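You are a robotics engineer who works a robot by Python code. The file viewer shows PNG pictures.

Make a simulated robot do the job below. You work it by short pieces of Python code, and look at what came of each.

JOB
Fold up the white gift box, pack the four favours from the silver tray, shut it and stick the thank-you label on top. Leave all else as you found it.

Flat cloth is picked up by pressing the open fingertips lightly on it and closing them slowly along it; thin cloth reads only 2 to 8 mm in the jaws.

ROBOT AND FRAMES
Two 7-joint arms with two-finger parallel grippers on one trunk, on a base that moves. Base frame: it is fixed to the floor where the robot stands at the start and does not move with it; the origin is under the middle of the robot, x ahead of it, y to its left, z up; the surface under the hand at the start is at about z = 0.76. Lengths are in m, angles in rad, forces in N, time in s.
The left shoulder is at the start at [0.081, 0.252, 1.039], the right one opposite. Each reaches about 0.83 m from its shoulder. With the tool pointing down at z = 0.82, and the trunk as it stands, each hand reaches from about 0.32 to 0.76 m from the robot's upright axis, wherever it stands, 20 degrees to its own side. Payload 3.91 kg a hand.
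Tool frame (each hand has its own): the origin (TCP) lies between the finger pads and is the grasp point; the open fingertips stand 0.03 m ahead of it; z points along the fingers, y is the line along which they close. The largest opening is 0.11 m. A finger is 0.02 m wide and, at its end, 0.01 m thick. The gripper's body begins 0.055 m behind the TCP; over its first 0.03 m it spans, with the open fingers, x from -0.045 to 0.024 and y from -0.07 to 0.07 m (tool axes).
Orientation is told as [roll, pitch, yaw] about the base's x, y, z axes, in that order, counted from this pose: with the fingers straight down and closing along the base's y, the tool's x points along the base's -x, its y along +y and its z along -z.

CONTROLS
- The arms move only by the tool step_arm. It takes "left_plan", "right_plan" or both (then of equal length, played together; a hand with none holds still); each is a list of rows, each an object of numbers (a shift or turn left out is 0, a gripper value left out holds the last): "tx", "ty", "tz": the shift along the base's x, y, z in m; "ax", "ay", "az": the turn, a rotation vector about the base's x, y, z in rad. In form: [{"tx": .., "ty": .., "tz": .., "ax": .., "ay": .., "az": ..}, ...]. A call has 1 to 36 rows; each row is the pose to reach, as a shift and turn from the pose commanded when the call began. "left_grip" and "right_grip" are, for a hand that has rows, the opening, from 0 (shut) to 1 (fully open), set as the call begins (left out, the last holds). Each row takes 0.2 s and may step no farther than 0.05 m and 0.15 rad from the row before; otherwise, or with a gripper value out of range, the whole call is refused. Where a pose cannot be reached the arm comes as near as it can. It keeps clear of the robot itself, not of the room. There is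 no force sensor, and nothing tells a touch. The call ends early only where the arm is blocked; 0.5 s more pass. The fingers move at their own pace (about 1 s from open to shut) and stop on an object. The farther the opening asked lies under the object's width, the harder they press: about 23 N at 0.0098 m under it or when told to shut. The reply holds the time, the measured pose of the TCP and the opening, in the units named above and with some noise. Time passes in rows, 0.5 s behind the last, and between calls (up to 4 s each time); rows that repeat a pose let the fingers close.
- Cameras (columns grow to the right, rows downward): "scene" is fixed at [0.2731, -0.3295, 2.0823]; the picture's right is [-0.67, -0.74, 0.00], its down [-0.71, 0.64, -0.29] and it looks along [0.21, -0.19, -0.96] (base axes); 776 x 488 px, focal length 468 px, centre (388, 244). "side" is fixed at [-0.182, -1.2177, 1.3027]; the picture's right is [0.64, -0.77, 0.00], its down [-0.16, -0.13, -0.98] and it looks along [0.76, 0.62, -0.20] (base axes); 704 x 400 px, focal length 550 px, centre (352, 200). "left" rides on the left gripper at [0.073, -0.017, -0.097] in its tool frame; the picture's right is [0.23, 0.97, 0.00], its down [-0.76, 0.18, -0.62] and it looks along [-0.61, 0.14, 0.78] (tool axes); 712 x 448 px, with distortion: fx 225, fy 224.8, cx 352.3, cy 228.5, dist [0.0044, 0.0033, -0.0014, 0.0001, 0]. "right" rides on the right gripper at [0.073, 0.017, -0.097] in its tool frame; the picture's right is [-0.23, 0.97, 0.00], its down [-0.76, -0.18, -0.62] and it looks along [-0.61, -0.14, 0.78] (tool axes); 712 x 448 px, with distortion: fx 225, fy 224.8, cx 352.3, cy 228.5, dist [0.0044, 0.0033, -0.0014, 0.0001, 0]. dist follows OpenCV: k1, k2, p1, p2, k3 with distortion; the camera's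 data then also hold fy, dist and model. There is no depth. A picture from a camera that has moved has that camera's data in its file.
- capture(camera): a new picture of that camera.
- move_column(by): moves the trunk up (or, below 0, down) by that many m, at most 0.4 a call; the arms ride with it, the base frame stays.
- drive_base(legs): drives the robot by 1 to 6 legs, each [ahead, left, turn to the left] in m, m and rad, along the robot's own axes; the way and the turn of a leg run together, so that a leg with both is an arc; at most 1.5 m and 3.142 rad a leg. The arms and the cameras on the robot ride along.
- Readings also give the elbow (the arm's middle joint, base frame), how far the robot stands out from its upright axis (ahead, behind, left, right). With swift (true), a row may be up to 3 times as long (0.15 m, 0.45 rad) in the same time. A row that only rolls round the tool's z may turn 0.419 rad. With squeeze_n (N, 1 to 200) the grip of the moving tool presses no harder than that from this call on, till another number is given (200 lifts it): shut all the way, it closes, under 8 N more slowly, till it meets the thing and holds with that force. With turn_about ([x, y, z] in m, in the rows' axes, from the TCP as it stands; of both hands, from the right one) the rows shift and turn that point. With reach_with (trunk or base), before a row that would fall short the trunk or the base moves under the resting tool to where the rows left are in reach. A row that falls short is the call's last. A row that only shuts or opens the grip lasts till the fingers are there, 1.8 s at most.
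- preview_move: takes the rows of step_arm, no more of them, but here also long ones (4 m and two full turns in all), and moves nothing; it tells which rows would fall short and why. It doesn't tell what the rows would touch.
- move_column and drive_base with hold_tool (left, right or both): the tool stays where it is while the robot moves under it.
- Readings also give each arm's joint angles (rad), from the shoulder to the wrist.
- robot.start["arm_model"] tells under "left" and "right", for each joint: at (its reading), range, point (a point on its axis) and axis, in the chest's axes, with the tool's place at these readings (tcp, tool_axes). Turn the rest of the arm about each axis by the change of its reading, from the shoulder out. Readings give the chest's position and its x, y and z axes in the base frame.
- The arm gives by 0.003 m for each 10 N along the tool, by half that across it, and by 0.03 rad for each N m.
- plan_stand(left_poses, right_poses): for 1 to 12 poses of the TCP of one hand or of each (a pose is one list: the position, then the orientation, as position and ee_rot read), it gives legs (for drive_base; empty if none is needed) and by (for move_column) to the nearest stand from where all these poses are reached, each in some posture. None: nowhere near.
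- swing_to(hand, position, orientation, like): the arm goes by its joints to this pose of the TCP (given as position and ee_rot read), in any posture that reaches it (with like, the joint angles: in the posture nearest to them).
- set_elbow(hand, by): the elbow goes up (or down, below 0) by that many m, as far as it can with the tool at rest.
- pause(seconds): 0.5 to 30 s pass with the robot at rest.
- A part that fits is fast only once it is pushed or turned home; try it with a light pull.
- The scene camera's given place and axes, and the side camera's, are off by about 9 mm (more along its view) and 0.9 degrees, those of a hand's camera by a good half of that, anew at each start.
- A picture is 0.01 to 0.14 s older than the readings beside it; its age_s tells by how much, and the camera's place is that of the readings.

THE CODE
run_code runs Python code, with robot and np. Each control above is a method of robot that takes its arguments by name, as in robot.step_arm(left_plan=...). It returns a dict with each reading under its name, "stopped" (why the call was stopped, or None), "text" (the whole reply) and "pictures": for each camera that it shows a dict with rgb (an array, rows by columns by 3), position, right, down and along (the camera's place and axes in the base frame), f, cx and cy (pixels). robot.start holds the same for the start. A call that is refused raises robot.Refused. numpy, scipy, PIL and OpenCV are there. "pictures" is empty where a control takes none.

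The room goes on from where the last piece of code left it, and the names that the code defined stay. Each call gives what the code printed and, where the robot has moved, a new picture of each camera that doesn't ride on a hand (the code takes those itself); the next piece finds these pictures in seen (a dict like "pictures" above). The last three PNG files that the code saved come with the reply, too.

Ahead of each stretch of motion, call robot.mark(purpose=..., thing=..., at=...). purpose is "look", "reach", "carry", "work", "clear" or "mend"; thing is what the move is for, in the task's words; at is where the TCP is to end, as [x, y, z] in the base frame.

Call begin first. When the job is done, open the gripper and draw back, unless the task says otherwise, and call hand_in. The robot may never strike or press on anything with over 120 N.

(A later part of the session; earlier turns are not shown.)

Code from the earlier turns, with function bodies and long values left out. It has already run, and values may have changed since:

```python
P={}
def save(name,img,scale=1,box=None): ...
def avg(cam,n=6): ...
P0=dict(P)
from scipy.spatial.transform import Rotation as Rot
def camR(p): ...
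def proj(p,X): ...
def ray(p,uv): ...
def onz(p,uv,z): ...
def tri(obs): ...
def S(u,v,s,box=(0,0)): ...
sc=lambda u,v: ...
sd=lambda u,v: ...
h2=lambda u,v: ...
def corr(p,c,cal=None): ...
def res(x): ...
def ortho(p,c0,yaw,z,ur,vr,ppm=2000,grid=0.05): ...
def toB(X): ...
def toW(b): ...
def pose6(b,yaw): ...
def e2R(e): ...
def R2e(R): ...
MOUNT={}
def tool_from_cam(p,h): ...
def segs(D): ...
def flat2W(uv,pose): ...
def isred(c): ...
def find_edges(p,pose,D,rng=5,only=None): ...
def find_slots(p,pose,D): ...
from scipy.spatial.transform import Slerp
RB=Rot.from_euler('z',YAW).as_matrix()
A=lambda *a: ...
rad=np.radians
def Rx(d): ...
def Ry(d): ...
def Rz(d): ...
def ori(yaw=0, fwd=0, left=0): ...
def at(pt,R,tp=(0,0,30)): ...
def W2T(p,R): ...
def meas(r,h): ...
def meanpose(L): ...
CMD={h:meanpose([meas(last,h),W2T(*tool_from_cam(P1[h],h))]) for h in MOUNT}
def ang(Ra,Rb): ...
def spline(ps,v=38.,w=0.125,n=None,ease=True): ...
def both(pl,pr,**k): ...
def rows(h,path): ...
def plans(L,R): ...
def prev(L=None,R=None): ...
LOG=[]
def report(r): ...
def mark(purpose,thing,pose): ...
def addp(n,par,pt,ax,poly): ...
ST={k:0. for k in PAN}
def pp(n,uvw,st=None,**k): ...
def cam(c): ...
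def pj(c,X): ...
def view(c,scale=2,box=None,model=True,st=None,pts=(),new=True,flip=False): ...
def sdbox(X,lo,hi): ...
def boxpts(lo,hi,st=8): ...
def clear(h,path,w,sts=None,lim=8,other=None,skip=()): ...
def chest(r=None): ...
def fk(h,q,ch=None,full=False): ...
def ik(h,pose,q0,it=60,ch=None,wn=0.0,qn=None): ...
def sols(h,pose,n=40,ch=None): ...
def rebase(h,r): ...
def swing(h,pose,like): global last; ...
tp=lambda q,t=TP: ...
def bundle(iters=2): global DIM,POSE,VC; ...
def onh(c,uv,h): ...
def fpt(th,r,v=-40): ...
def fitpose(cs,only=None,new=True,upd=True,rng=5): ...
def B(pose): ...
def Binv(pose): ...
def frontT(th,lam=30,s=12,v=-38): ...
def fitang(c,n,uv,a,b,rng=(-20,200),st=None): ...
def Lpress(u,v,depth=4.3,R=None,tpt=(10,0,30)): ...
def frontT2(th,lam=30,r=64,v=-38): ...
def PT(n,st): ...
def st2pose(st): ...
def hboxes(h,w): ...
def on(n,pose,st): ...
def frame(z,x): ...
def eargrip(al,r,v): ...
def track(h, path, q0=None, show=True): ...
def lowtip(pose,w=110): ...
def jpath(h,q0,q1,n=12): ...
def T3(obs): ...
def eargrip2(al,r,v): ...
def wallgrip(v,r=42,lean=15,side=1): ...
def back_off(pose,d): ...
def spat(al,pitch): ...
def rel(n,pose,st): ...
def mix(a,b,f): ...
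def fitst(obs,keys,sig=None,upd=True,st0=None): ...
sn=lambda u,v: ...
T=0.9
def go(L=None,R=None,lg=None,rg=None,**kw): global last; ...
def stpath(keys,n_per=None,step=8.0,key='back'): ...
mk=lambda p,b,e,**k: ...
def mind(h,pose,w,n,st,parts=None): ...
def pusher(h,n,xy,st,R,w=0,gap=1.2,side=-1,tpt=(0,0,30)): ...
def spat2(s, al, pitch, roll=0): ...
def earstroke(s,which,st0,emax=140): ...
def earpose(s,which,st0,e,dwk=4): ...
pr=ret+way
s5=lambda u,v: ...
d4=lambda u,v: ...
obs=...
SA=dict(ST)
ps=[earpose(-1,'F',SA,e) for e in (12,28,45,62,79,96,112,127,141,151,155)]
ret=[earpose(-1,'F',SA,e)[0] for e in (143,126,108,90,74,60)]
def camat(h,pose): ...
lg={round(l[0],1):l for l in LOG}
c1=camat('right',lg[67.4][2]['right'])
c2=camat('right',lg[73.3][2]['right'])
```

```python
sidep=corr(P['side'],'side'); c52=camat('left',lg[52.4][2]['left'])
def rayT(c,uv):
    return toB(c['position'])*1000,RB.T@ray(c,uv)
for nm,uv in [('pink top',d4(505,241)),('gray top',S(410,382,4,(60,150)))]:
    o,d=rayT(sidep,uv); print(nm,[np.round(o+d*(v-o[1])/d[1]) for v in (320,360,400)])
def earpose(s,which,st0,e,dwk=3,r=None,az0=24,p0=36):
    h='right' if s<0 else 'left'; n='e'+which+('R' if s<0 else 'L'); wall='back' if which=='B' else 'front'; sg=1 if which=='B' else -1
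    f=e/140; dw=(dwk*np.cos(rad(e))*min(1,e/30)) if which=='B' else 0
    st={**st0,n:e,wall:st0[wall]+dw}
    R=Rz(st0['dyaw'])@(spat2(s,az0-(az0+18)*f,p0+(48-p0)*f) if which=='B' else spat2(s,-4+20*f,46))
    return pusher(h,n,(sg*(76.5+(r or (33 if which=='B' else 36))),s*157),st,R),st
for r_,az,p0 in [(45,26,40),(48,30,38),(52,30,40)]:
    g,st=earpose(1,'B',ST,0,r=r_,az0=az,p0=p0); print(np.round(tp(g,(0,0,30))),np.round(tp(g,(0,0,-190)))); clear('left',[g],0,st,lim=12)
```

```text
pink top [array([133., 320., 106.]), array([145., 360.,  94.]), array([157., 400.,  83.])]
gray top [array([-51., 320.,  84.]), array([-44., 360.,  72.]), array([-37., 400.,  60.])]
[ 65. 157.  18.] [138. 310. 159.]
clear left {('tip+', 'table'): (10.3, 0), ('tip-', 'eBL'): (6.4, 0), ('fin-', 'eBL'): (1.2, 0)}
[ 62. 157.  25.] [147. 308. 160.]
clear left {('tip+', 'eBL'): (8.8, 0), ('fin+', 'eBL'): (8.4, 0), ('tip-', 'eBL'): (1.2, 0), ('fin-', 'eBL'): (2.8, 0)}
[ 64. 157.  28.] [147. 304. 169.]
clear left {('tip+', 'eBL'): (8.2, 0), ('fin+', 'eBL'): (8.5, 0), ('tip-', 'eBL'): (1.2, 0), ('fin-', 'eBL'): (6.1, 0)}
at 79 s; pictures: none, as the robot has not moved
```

```python
def eBL(e,st0): return earpose(1,'B',st0,e,r=52-19*min(1,e/90),az0=34,p0=45,dwk=2)
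L0=eBL(0,ST)[0]; Lb=back_off(L0,45); Lb=(Lb[0]+A(0,0,3),Lb[1]); print(np.round(tp(L0,(0,0,30))),np.round(tp(L0,(0,0,-190))))
def rmix(a,b,f): return Slerp([0,1],Rot.from_matrix([a[1],b[1]]))(f).as_matrix()
l0=CMD['left']; r0_=CMD['right']
plk=[l0,(back_off(l0,50)[0]+A(-4,0,0),l0[1]),at((-60,170,125),rmix(l0,Lb,.45)),at(tp(Lb,(0,0,30))+A(-10,8,30),rmix(l0,Lb,.9)),Lb]
GR=wallgrip(-42,r=40,side=-1); Rg=on('front',GR,ST); print(Rg[1])
Rup=(back_off(Rg,55)[0]+A(-3,0,0),Rg[1])
prk=[r0_,(r0_[0]+A(-4,-8,55),rmix(r0_,Rg,.2)),(Rup[0]+A(5,-35,12),rmix(r0_,Rg,.8)),Rup]
pl,pr=both(plk,prk); pl=[l0]*2+pl; pr=pr[:len(pl)]
SF={**ST,'front':74}
print(len(pl)); prev(pl,pr); clear('left',pl[2:],56,SF,lim=12); clear('right',pr,64,SF,lim=12,other=(pl,56)); q=track('left',pl[::3]+[Lb,L0]); q=track('right',pr[::4]+[Rup,Rg])
```

```text
[ 65. 157.  27.] [151. 287. 183.]
[[ 0.029  -0.9975  0.0644]
 [-0.9657 -0.0113  0.2596]
 [-0.2582 -0.0698 -0.9636]]
17
preview: every row is in reach
clear left {}
clear right {('tip+', 'eFR'): (6.2, 0)}
[ 1.93  0.58 -1.46  2.24  1.33 -1.42  0.08] err 0.0 wrist [-153.  100.  251.] elbow [-159.  407.  224.]
[ 2.02  0.62 -1.39  2.29  1.46 -1.47  0.1 ] err 0.0 wrist [-161.  112.  298.] elbow [-160.  417.  252.]
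[ 2.03  0.82 -1.3   2.13  1.76 -1.49 -0.01] err 0.0 wrist [-94. 188. 324.] elbow [-198.  472.  262.]
[ 2.03  0.85 -1.3   1.78  1.95 -1.58 -0.13] err 0.0 wrist [ -1. 257. 323.] elbow [-206.  480.  264.]
[ 2.04  0.67 -1.35  1.24  2.06 -1.69 -0.22] err 0.0 wrist [106. 295. 291.] elbow [-169.  432.  260.]
[ 2.    0.46 -1.39  0.73  2.14 -1.77 -0.27] err 0.0 wrist [165. 314. 231.] elbow [-139.  369.  244.]
[ 2.    0.43 -1.42  0.68  2.16 -1.76 -0.28] err 0.0 wrist [168. 314. 218.] elbow [-136.  361.  240.]
[ 1.93  0.47 -1.44  0.84  2.17 -1.64 -0.22] err 0.0 wrist [151. 287. 183.] elbow [-144.  372.  221.]
[ 1.91  1.07 -1.5   2.06  1.97 -0.96  0.62] err 0.0 wrist [ -81. -295.  214.] elbow [-277. -532.  241.]
[ 2.03  1.02 -1.44  2.1   1.94 -1.19  0.38] err 0.0 wrist [ -84. -270.  281.] elbow [-260. -523.  265.]
[ 2.11  0.88 -1.45  2.21  1.79 -1.28  0.24] err 0.0 wrist [-116. -205.  306.] elbow [-223. -493.  278.]
[ 2.16  0.68 -1.49  2.26  1.61 -1.34  0.1 ] err 0.0 wrist [-149. -135.  312.] elbow [-179. -442.  290.]
[ 2.17  0.62 -1.51  2.26  1.54 -1.36  0.05] err 0.0 wrist [-158. -115.  306.] elbow [-168. -423.  291.]
[ 2.08  0.57 -1.6   2.22  1.39 -1.29  0.06] err 0.0 wrist [-151. -101.  253.] elbow [-160. -409.  262.]
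at 79 s; pictures: scene, side
```

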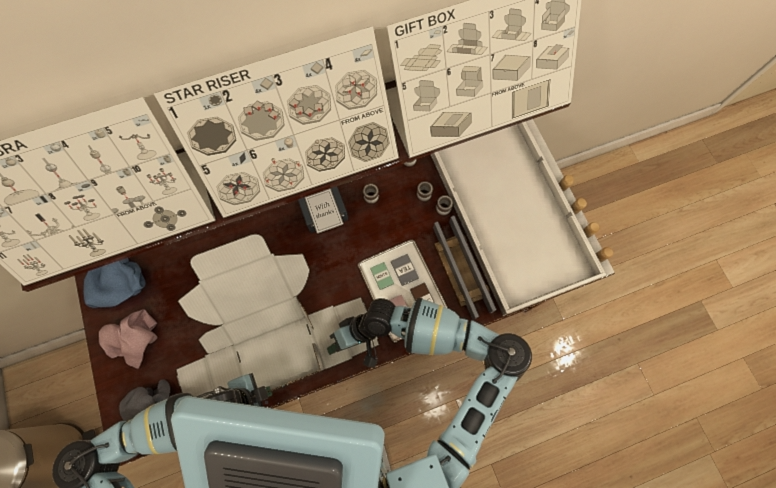

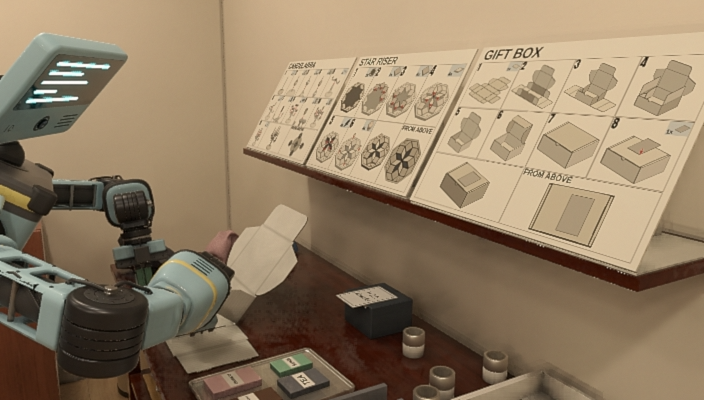

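```python
mark('reach','white gift box: front wall and left back ear',Rg); go(pl,pr,lg=56,rg=64)
ST['front']=76
save('a.png',view('right')); save('l.png',view('left')); save('s.png',view('scene',5,(170,230,400,420)))
```

```text
t 82.8 stopped None
l tip [ 83.  183.1  62.2] err [ 0.6 -1.  -0.1] rot [ 0.09  0.37 -0.13] w 55.5 q [1.946, 0.398, -1.264, 0.628, 2.026, -1.82, -0.276]
r tip [-143.7  -58.5   93.9] err [-0.1 -0.2  0. ] rot [-0.2  -0.13 -0.03] w 64.7 q [2.176, 0.613, -1.532, 2.257, 1.539, -1.346, 0.051]
at 83 s; pictures: scene, side, a.png, l.png, s.png
```

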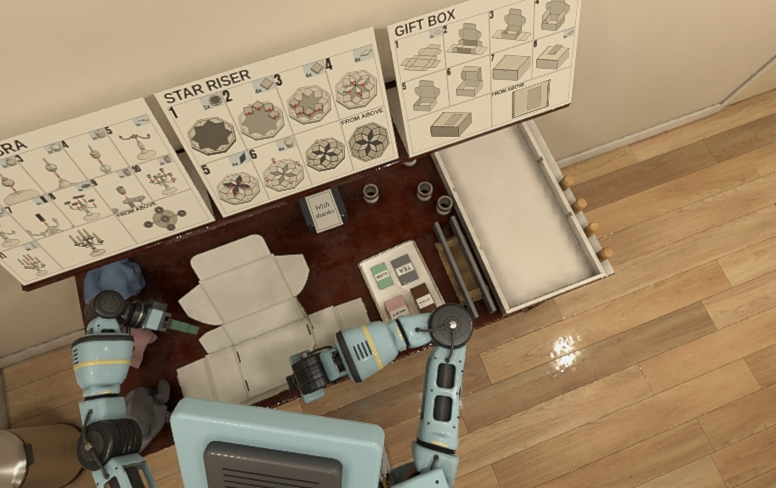

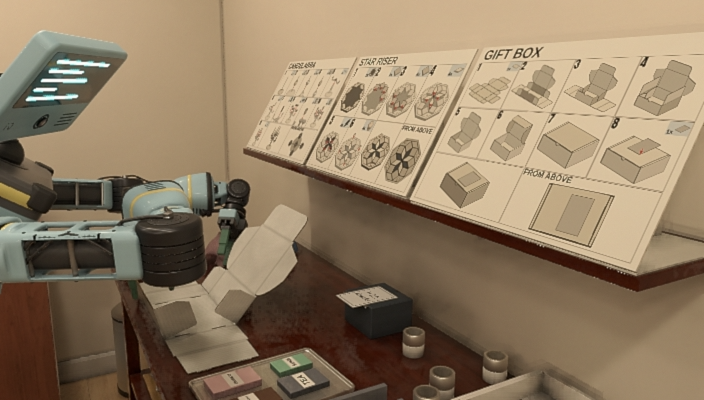

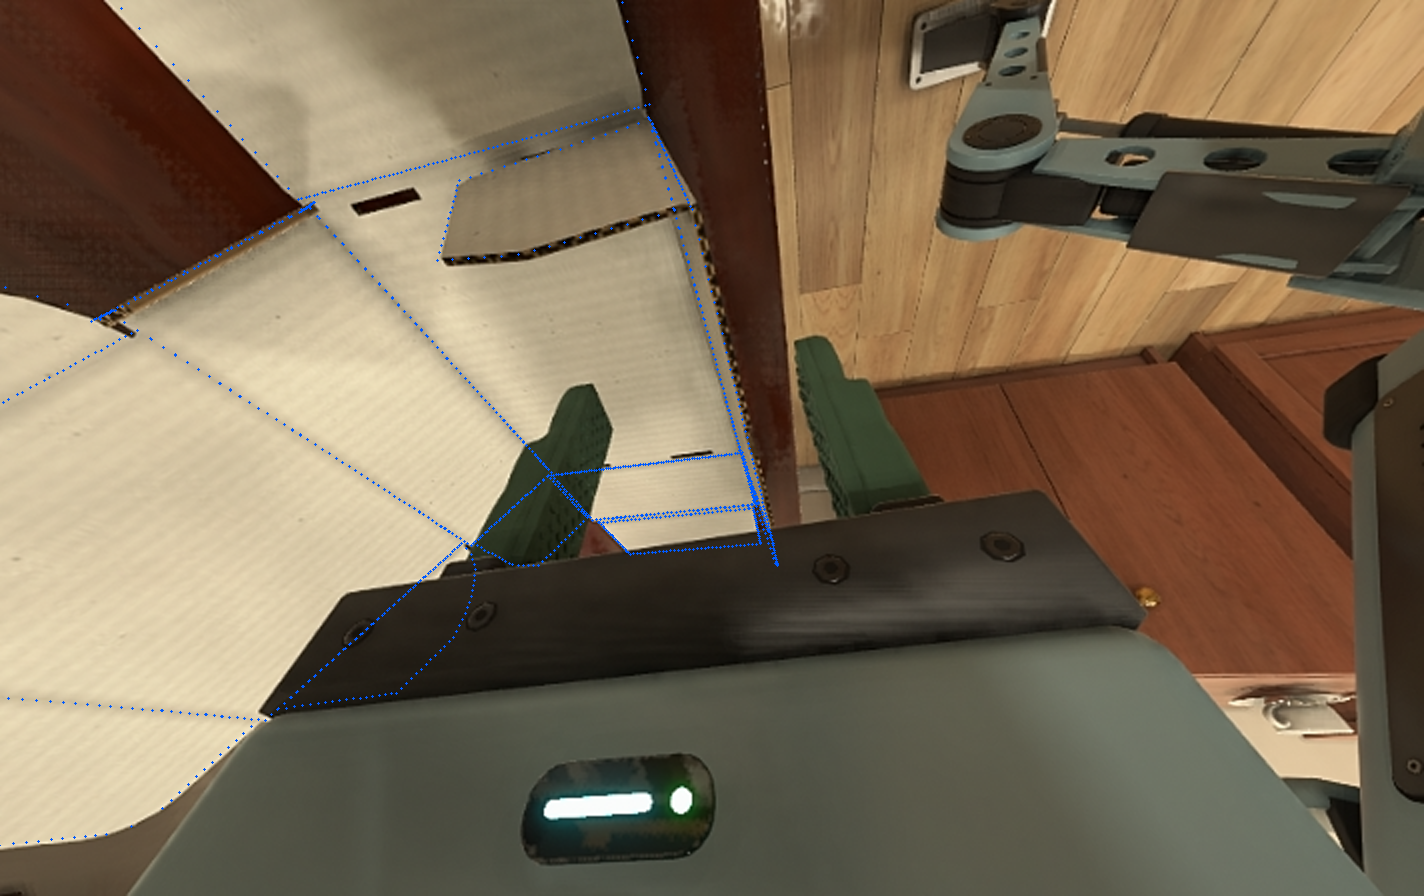

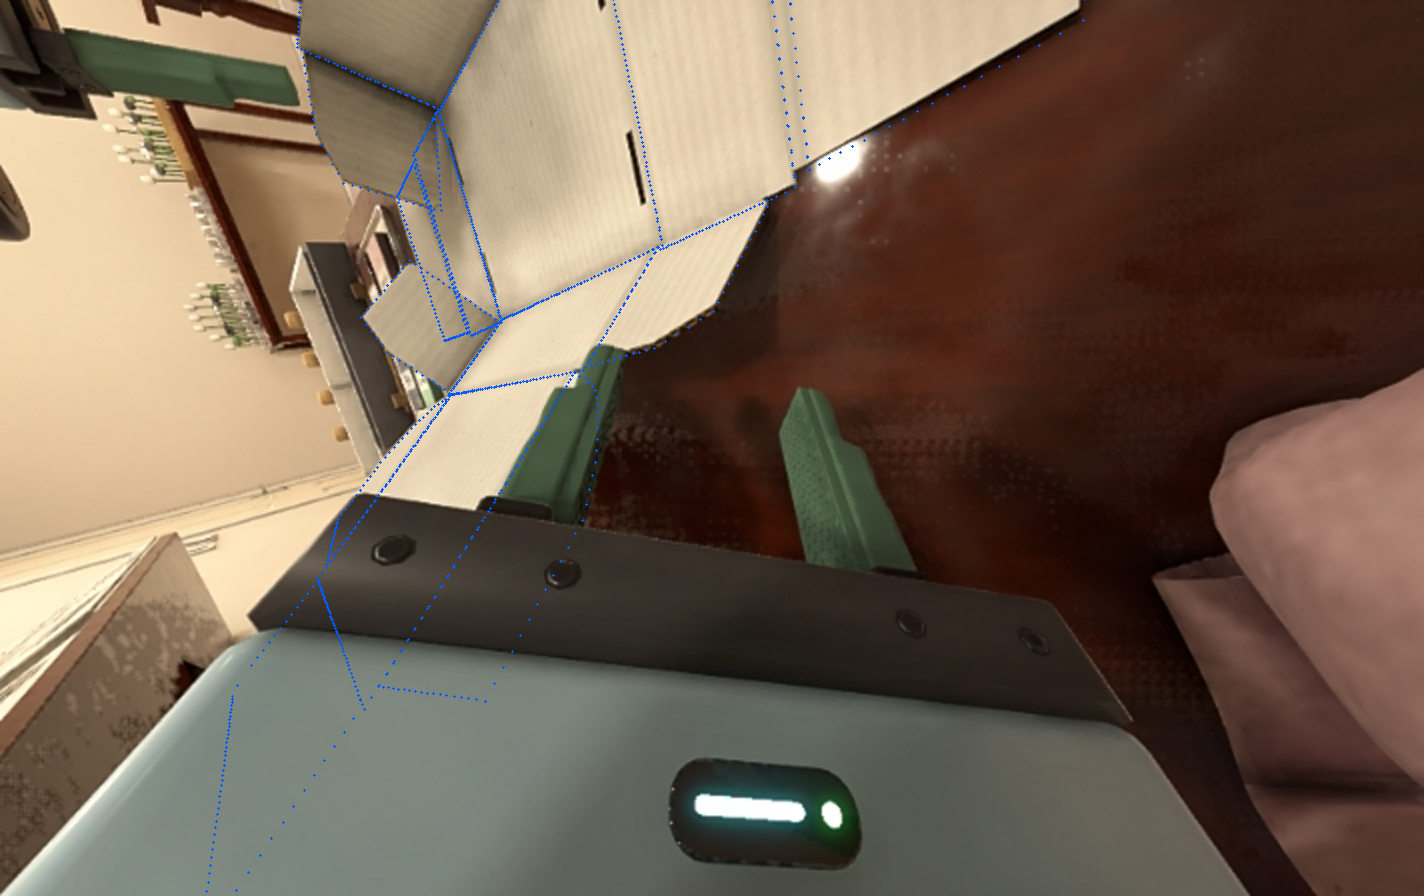

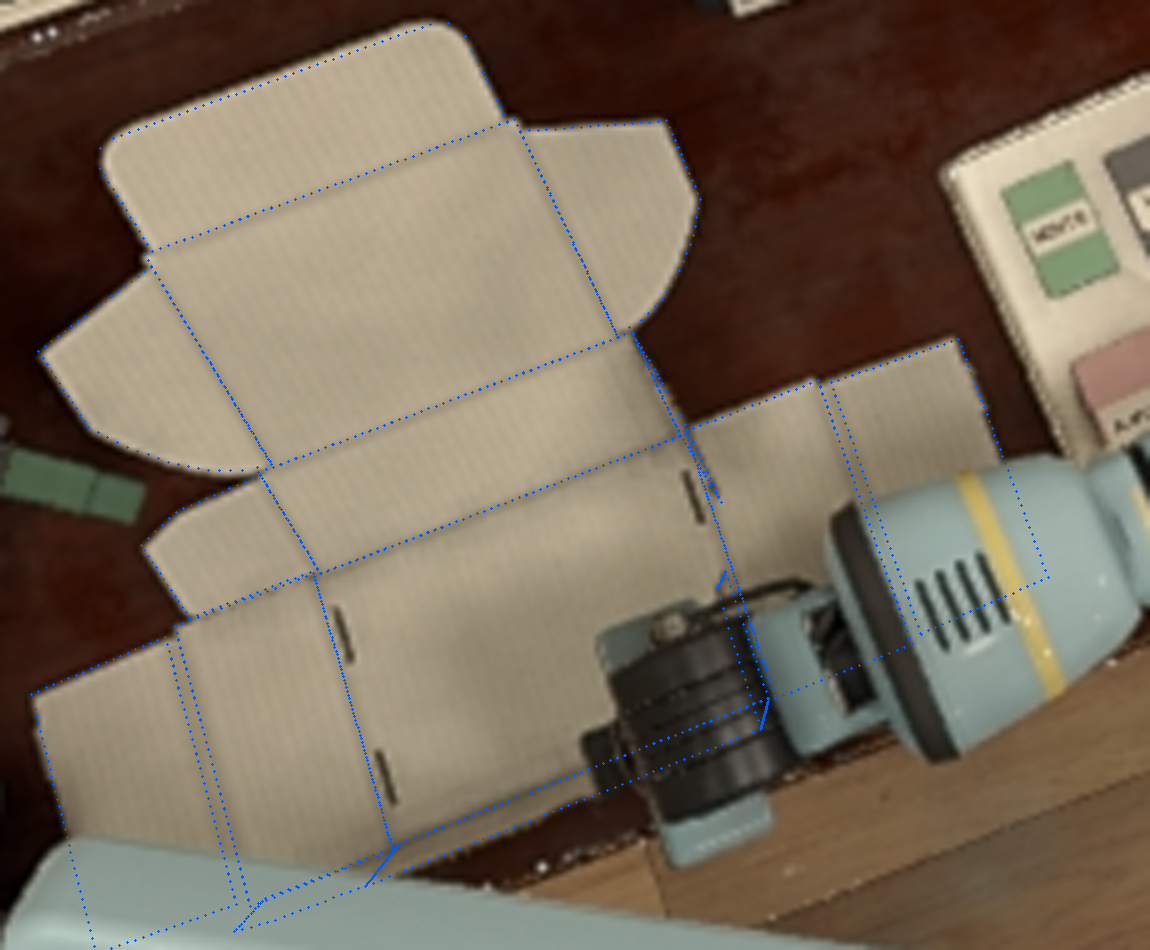

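```python
import inspect
view('scene',scale=2); view('left',scale=2); view('right',scale=2)
```

```text
at 83 s; pictures: none, as the robot has not moved
```

```python
save('a.png',view('scene',scale=3,box=(200,60,600,400)))
save('b.png',view('left',scale=2)); save('c.png',view('right',scale=2))
```

```text
at 83 s; pictures: a.png, b.png, c.png
```

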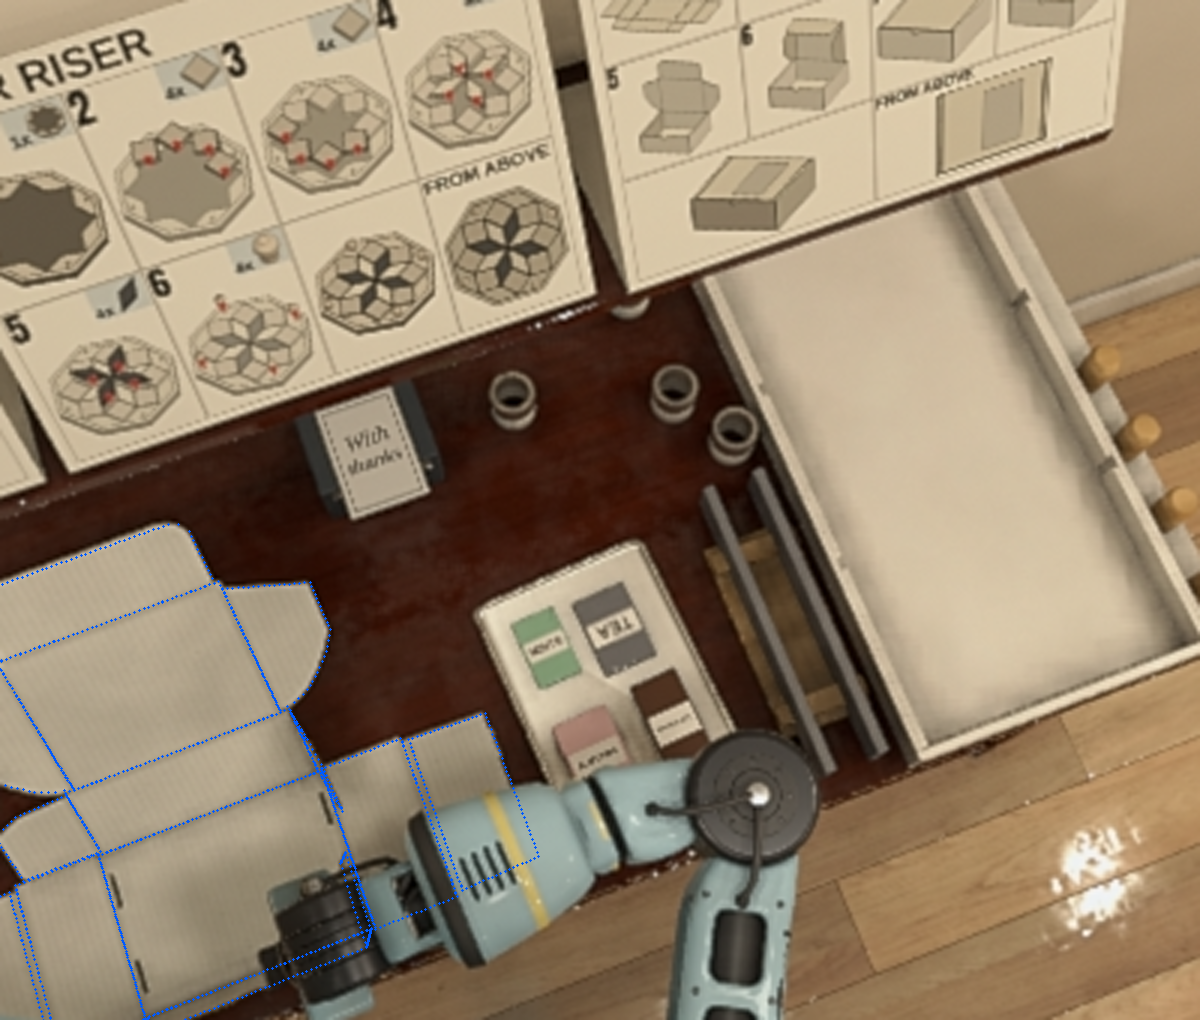

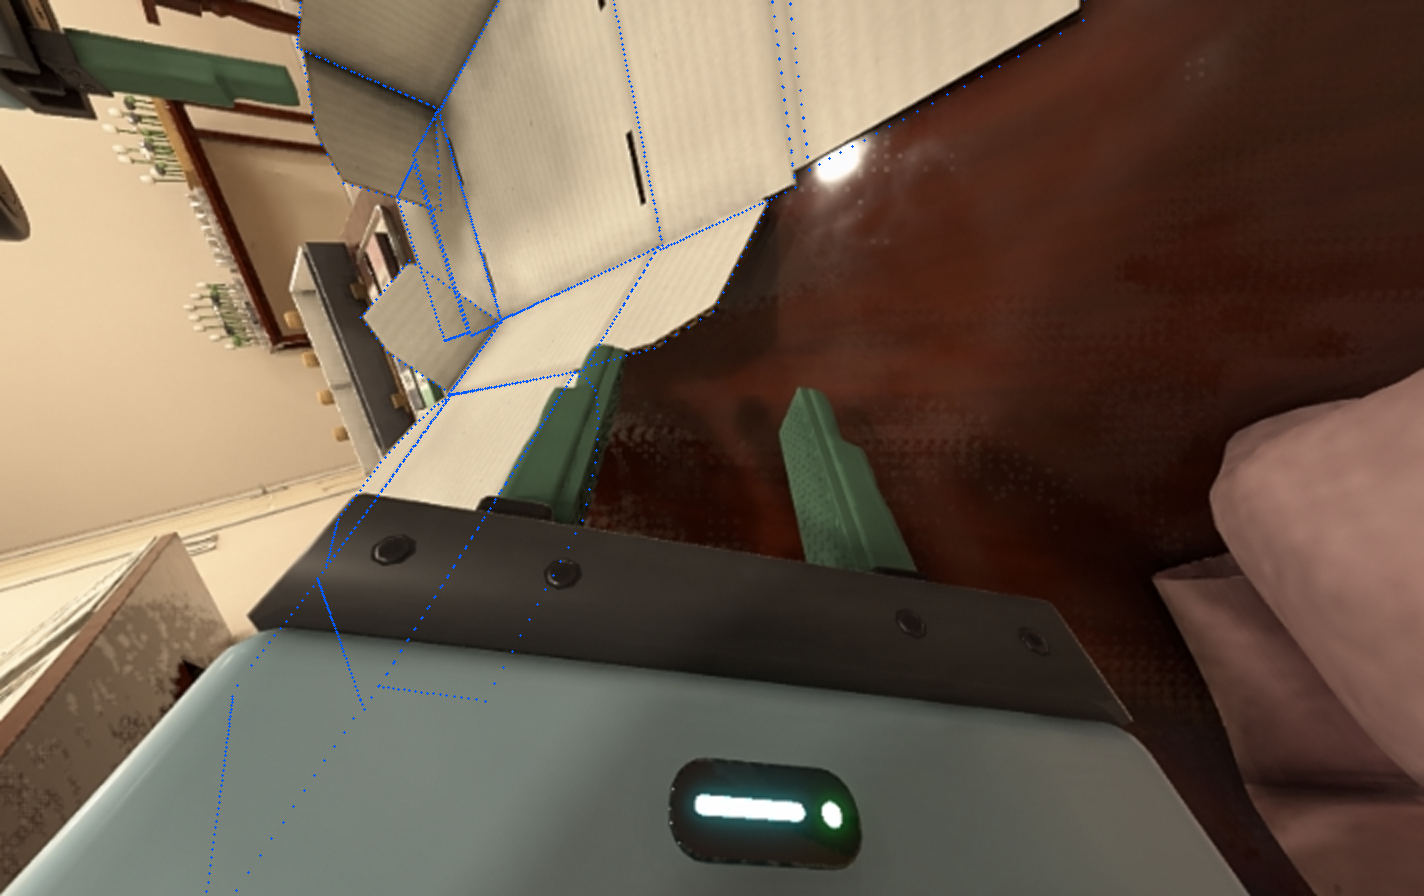

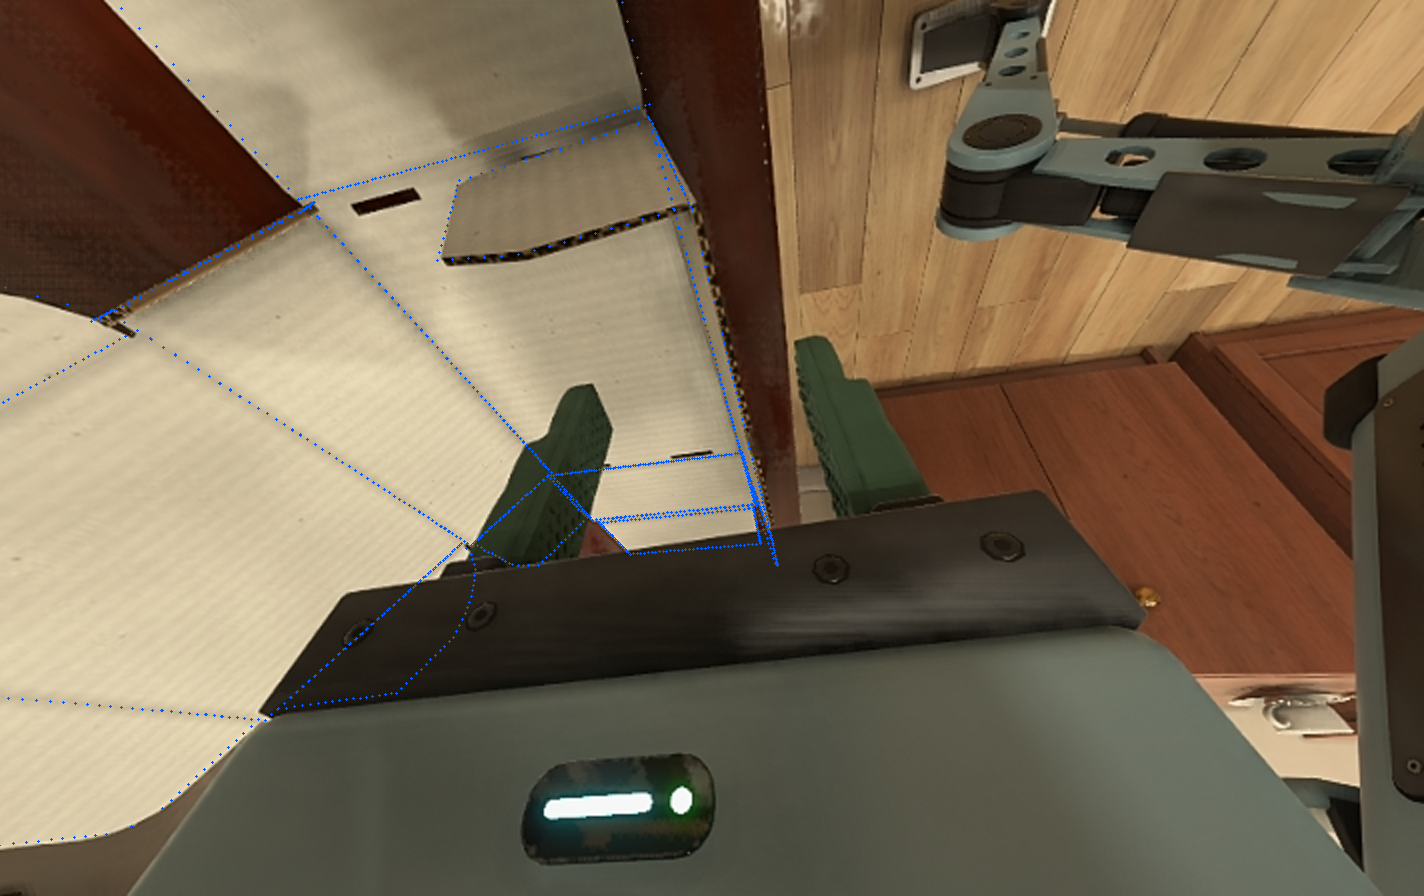

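```python
P['scene']=avg('scene',8); P['side']=avg('side',8)
save('a.png',P['scene']['rgb'],2)
save('b.png',P['scene']['rgb'],6,(375,0,590,165))
save('c.png',P['side']['rgb'],2)
print(Rg,Rup,L0,Lb)
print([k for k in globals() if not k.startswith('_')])
```

```text
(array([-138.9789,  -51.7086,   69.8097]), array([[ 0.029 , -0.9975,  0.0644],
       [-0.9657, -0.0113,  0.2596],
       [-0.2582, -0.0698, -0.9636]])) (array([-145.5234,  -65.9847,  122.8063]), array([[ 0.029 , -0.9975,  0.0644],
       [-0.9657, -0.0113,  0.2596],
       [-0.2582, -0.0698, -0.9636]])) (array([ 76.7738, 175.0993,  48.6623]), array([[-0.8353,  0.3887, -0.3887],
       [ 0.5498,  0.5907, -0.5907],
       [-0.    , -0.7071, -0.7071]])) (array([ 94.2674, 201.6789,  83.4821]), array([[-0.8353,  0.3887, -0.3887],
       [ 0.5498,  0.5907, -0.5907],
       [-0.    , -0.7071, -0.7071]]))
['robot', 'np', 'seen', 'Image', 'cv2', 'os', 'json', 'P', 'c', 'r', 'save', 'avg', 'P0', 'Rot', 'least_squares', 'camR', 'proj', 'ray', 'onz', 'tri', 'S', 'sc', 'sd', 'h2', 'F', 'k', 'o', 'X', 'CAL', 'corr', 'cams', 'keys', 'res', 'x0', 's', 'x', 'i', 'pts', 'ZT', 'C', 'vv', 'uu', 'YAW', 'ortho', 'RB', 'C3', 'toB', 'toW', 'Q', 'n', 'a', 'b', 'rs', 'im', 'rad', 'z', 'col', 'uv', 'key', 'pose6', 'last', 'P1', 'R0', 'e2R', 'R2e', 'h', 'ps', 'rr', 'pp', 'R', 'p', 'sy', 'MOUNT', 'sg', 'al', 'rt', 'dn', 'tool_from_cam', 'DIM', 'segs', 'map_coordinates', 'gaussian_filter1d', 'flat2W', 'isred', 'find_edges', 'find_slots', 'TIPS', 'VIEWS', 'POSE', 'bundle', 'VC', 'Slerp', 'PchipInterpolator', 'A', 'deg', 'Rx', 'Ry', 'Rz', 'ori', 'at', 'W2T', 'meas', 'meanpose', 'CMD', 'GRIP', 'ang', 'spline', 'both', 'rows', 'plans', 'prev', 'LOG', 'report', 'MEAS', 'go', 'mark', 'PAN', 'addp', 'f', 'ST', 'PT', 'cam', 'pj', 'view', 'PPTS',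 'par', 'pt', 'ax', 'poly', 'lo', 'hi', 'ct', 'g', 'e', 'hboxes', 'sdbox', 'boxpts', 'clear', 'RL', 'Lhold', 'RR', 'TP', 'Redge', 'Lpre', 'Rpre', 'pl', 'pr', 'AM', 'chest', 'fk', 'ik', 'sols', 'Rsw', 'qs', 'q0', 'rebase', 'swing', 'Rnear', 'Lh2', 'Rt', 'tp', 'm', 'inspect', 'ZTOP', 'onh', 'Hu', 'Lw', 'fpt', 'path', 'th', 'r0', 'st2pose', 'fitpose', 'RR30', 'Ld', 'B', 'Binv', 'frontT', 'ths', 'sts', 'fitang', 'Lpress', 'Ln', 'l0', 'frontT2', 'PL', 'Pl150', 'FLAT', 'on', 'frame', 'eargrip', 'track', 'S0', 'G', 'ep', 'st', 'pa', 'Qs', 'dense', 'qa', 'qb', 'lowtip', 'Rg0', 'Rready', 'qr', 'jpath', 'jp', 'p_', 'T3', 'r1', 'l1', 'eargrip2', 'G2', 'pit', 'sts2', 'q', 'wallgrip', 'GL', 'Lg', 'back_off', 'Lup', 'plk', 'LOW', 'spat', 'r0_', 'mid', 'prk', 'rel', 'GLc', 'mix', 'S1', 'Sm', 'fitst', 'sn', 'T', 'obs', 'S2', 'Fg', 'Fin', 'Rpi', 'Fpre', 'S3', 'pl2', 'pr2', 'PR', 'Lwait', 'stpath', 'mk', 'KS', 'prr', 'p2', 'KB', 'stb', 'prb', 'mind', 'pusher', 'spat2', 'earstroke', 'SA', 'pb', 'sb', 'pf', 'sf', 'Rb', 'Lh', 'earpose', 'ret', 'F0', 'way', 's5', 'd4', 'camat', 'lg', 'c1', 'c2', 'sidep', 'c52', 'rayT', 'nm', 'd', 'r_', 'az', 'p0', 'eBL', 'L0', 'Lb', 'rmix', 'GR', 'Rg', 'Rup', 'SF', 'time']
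at 83 s; pictures: a.png, b.png, c.png
```

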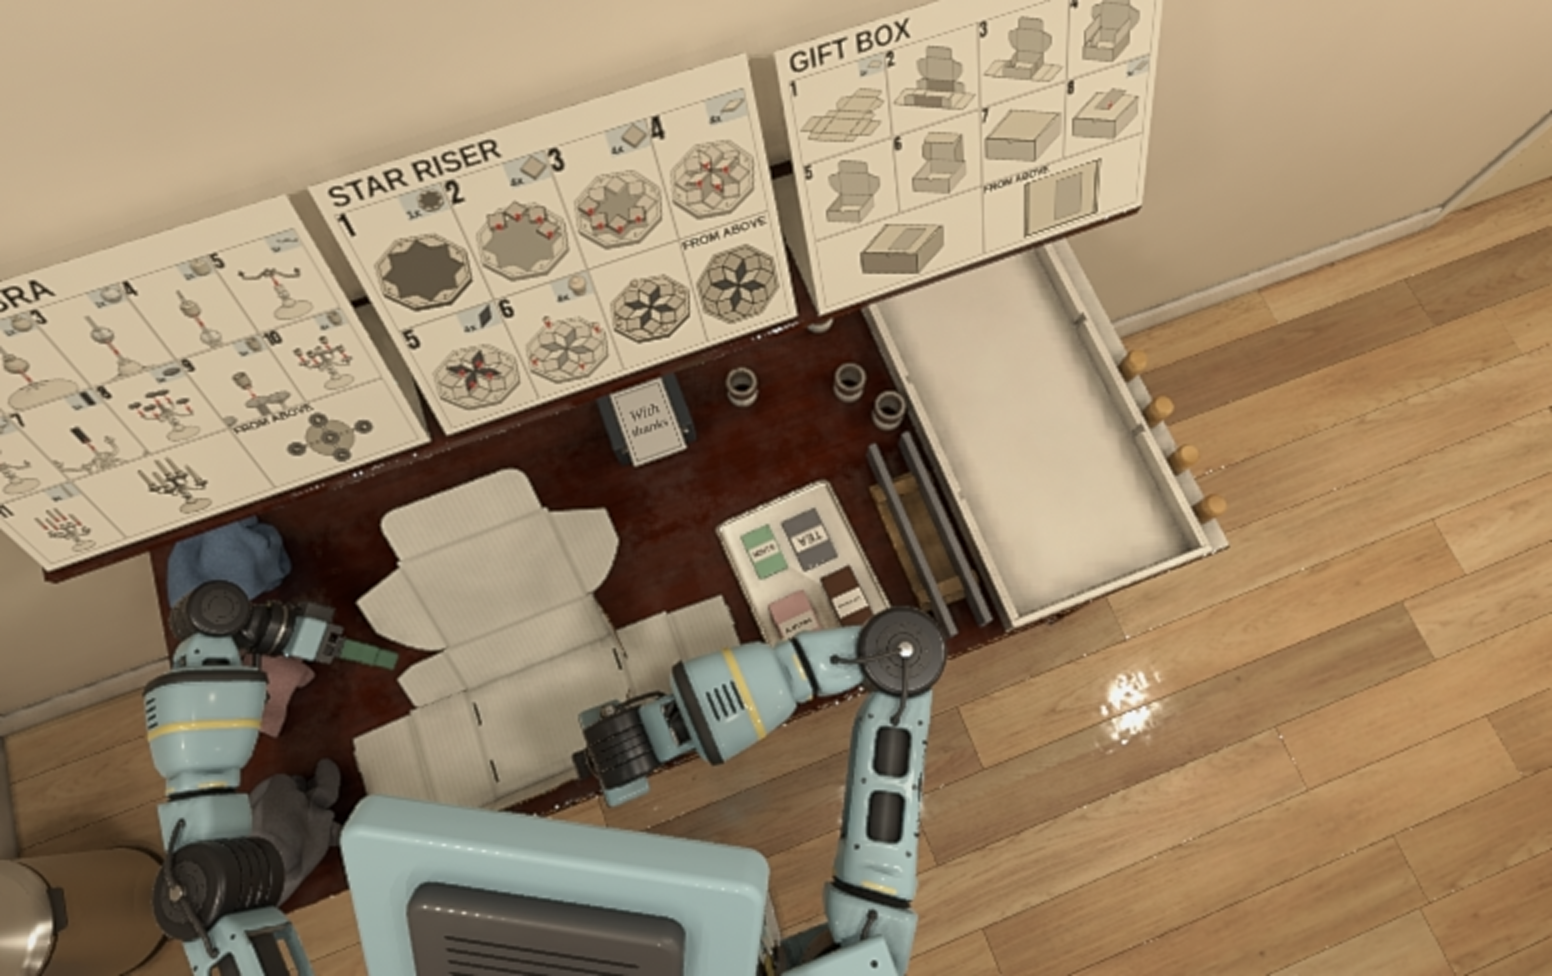

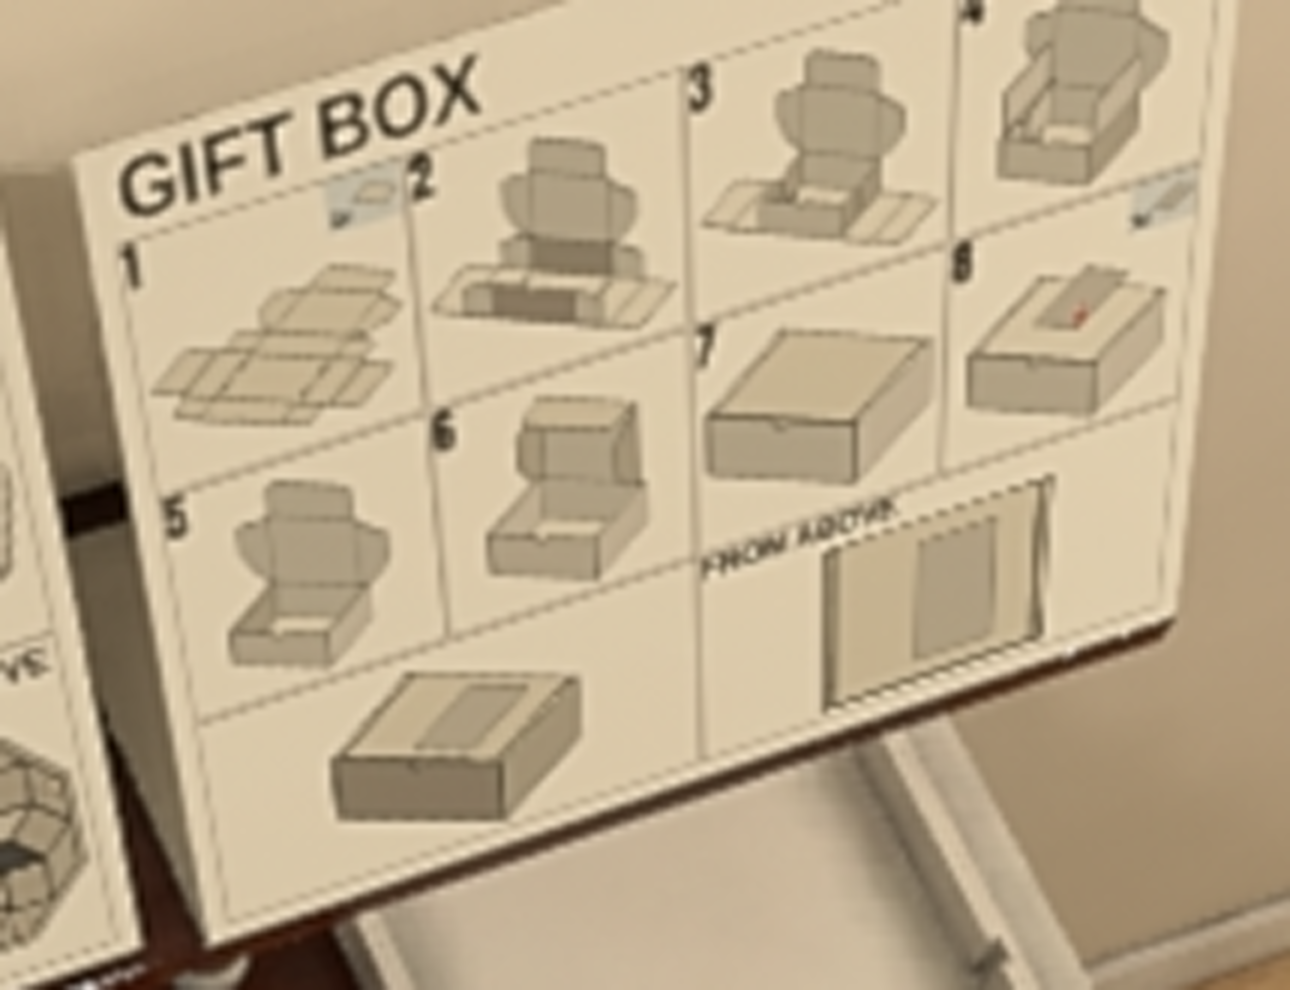

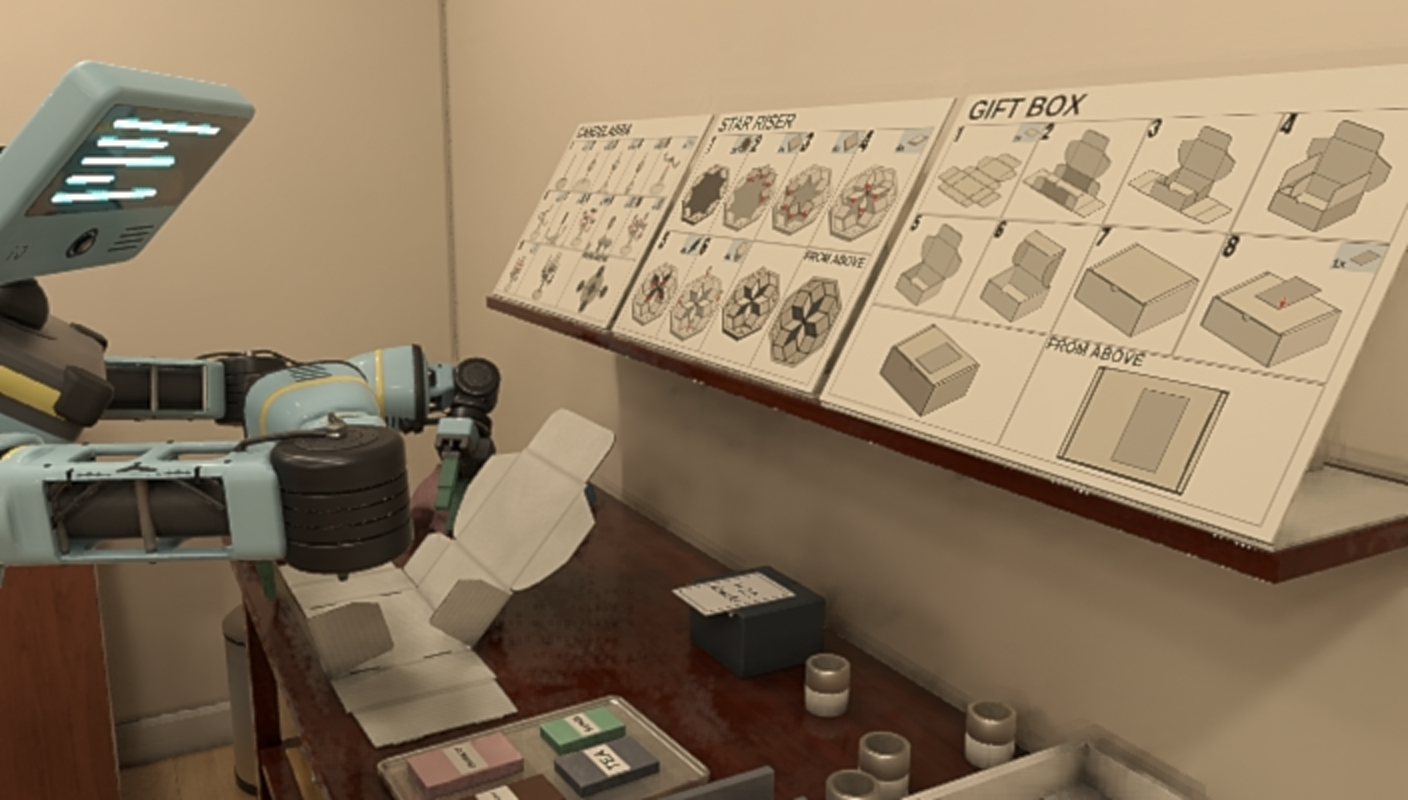

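```python
ST['front']=74.5
print(SF)
pl,pr=both([CMD['left'],L0],[CMD['right'],Rg]); print(len(pl))
clear('right',pr,64); clear('left',pl,30)
SA={**ST,'front':86}
es=[12,25,40,55,70,85,100,115,128,140,148,154]
ps=[eBL(e,SA) for e in es]
for e,(p,s) in zip(es,ps): print(e,np.round(tp(p,(0,0,30))),round(s['back'],1))
clear('left',[p for p,s in ps],0,[s for p,s in ps],other=(Rg,3))
q=track('left',[L0]+[p for p,s in ps])
```

```text
{'base': 0.0, 'front': 74, 'back': 48.60254532033666, 'lid': 0.29591344790097895, 'tuck': 2.0, 'eFL': 0.0, 'eBL': 0.0, 'flapL': 0.0, 'outL': 0.0, 'spL': 0.0, 'inL': 0.0, 'eFR': 88.23007229071415, 'eBR': 78.14122575368269, 'flapR': 0.0, 'outR': 0.0, 'spR': 0.0, 'inR': 0.0, 'du': -58.23575849915445, 'dv': -1.0267793805216172, 'dyaw': 0.6485858055646385, 'dh': 1.0, 'pitch': 0.0, 'roll': 0.0}
3
clear right {}
clear left {('tip-', 'eBL'): (-5.0, 2), ('fin-', 'eBL'): (7.6, 2)}
12 [ 53. 160.  35.] 49.4
25 [ 40. 158.  42.] 50.1
40 [ 27. 153.  49.] 50.1
55 [ 16. 145.  55.] 49.7
70 [  7. 132.  59.] 49.3
85 [  1. 118.  60.] 48.8
100 [ -0. 104.  61.] 48.3
115 [ 2. 89. 59.] 47.8
128 [ 7. 78. 56.] 47.4
140 [12. 69. 51.] 47.1
148 [16. 64. 47.] 46.9
154 [20. 61. 44.] 46.8
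clear left {('tip-', 'eBL'): (1.2, 0), ('fin-', 'eBL'): (3.8, 1), ('tip+', 'eBL'): (1.6, 11)}
[ 1.87  0.45 -1.28  0.82  2.04 -1.69 -0.2 ] err 0.0 wrist [151. 287. 183.] elbow [-147.  366.  209.]
[ 1.85  0.56 -1.28  1.02  2.07 -1.6  -0.06] err 0.0 wrist [128. 295. 191.] elbow [-162.  400.  208.]
[ 1.83  0.65 -1.28  1.2   2.08 -1.5   0.07] err 0.0 wrist [103. 299. 199.] elbow [-178.  428.  208.]
[ 1.82  0.74 -1.28  1.37  2.07 -1.39  0.22] err 0.0 wrist [ 75. 299. 207.] elbow [-194.  450.  209.]
[ 1.81  0.8  -1.28  1.51  2.04 -1.28  0.37] err 0.0 wrist [ 50. 293. 214.] elbow [-206.  466.  211.]
[ 1.81  0.84 -1.29  1.63  1.99 -1.17  0.52] err 0.0 wrist [ 26. 282. 218.] elbow [-214.  476.  214.]
[ 1.82  0.86 -1.31  1.73  1.92 -1.08  0.69] err 0.0 wrist [  6. 269. 221.] elbow [-218.  481.  216.]
[ 1.83  0.86 -1.34  1.8   1.83 -0.99  0.86] err 0.0 wrist [-10. 253. 222.] elbow [-218.  481.  219.]
[ 1.85  0.84 -1.38  1.85  1.72 -0.92  1.04] err 0.0 wrist [-22. 236. 221.] elbow [-214.  478.  221.]
[ 1.86  0.82 -1.41  1.88  1.61 -0.88  1.21] err 0.0 wrist [-30. 221. 219.] elbow [-209.  473.  221.]
[ 1.87  0.8  -1.43  1.89  1.51 -0.85  1.36] err 0.0 wrist [-35. 208. 215.] elbow [-204.  467.  221.]
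[ 1.87  0.78 -1.44  1.9   1.43 -0.84  1.46] err 0.0 wrist [-38. 200. 211.] elbow [-200.  463.  220.]
[ 1.87  0.77 -1.45  1.9   1.38 -0.83  1.53] err 0.0 wrist [-39. 195. 209.] elbow [-198.  459.  219.]
at 83 s; pictures: none, as the robot has not moved
```

```python
mark('reach','white gift box: front wall and left back ear',Rg)
pr=spline([CMD['right'],Rg],n=4)
Lm=rmix(CMD['left'],L0,0.3)
go(L=spline([CMD['left'],Lm],n=4),R=pr,lg=0)
pl=spline([CMD['left'],L0],n=4)
go(L=pl,R=[Rg]*4,rg=0,squeeze_n=200)
ST['front']=86
save('a.png',view('left',scale=2)); save('b.png',view('right',scale=2))
```

```text
Traceback (most recent call last):
  File "code69", line 5, in <module>
    go(L=spline([CMD['left'],Lm],n=4),R=pr,lg=0)
         ~~~~~~^^^^^^^^^^^^^^^^^^^^^^
  File "code10", line 21, in spline
    d=[max(np.linalg.norm(b[0]-a[0])/v,ang(a[1],b[1])/w,1e-3) for a,b in zip(ps,ps[1:])]
                                       ~~~^^^^^^^^^^^
  File "code10", line 19, in ang
    def ang(Ra,Rb): return Rot.from_matrix(Ra@Rb.T).magnitude()
                           ~~~~~~~~~~~~~~~^^^^^^^^^
ValueError: Expected `matrix` to have shape (3, 3) or (N, 3, 3), got (3,)
at 83 s; pictures: none, as the robot has not moved
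```

```python
def pmix(a,b,f): return (a[0]+(b[0]-a[0])*f, Slerp([0,1],Rot.from_matrix([a[1],b[1]]))(f).as_matrix())
mark('reach','white gift box: front wall and left back ear',Rg)
pr=spline([CMD['right'],Rg],n=4)
Lm=pmix(CMD['left'],L0,0.3)
go(L=spline([CMD['left'],Lm],n=4),R=pr,lg=0)
pl=spline([CMD['left'],L0],n=4)
go(L=pl,R=[Rg]*4,rg=0)
ST['front']=86
save('a.png',view('left',scale=2)); save('b.png',view('right',scale=2))
```

```text
t 84.1 stopped None
l tip [ 76.7 176.   52.3] err [-0.6 -0.   0.5] rot [ 0.01 -0.11 -0.11] w 0.1 q [1.915, 0.428, -1.255, 0.716, 2.025, -1.775, -0.241]
r tip [-137.   -42.8   39.4] err [ 0.1  1.2 -1.4] rot [-0.25  0.01 -0.06] w 64.7 q [2.07, 0.562, -1.609, 2.206, 1.384, -1.292, 0.059]
t 85.1 stopped None
l tip [ 66.7 157.1  27.7] err [ 1.5 -0.3  0.2] rot [ 0.01 -0.13 -0.07] w 0.1 q [1.859, 0.44, -1.248, 0.81, 2.012, -1.707, -0.201]
r tip [-137.5  -43.2   40.1] err [-0.5  0.8 -0.8] rot [-0.18 -0.1  -0.04] w 2.8 q [2.07, 0.564, -1.609, 2.208, 1.384, -1.293, 0.059]
at 85 s; pictures: scene, side, a.png, b.png
```

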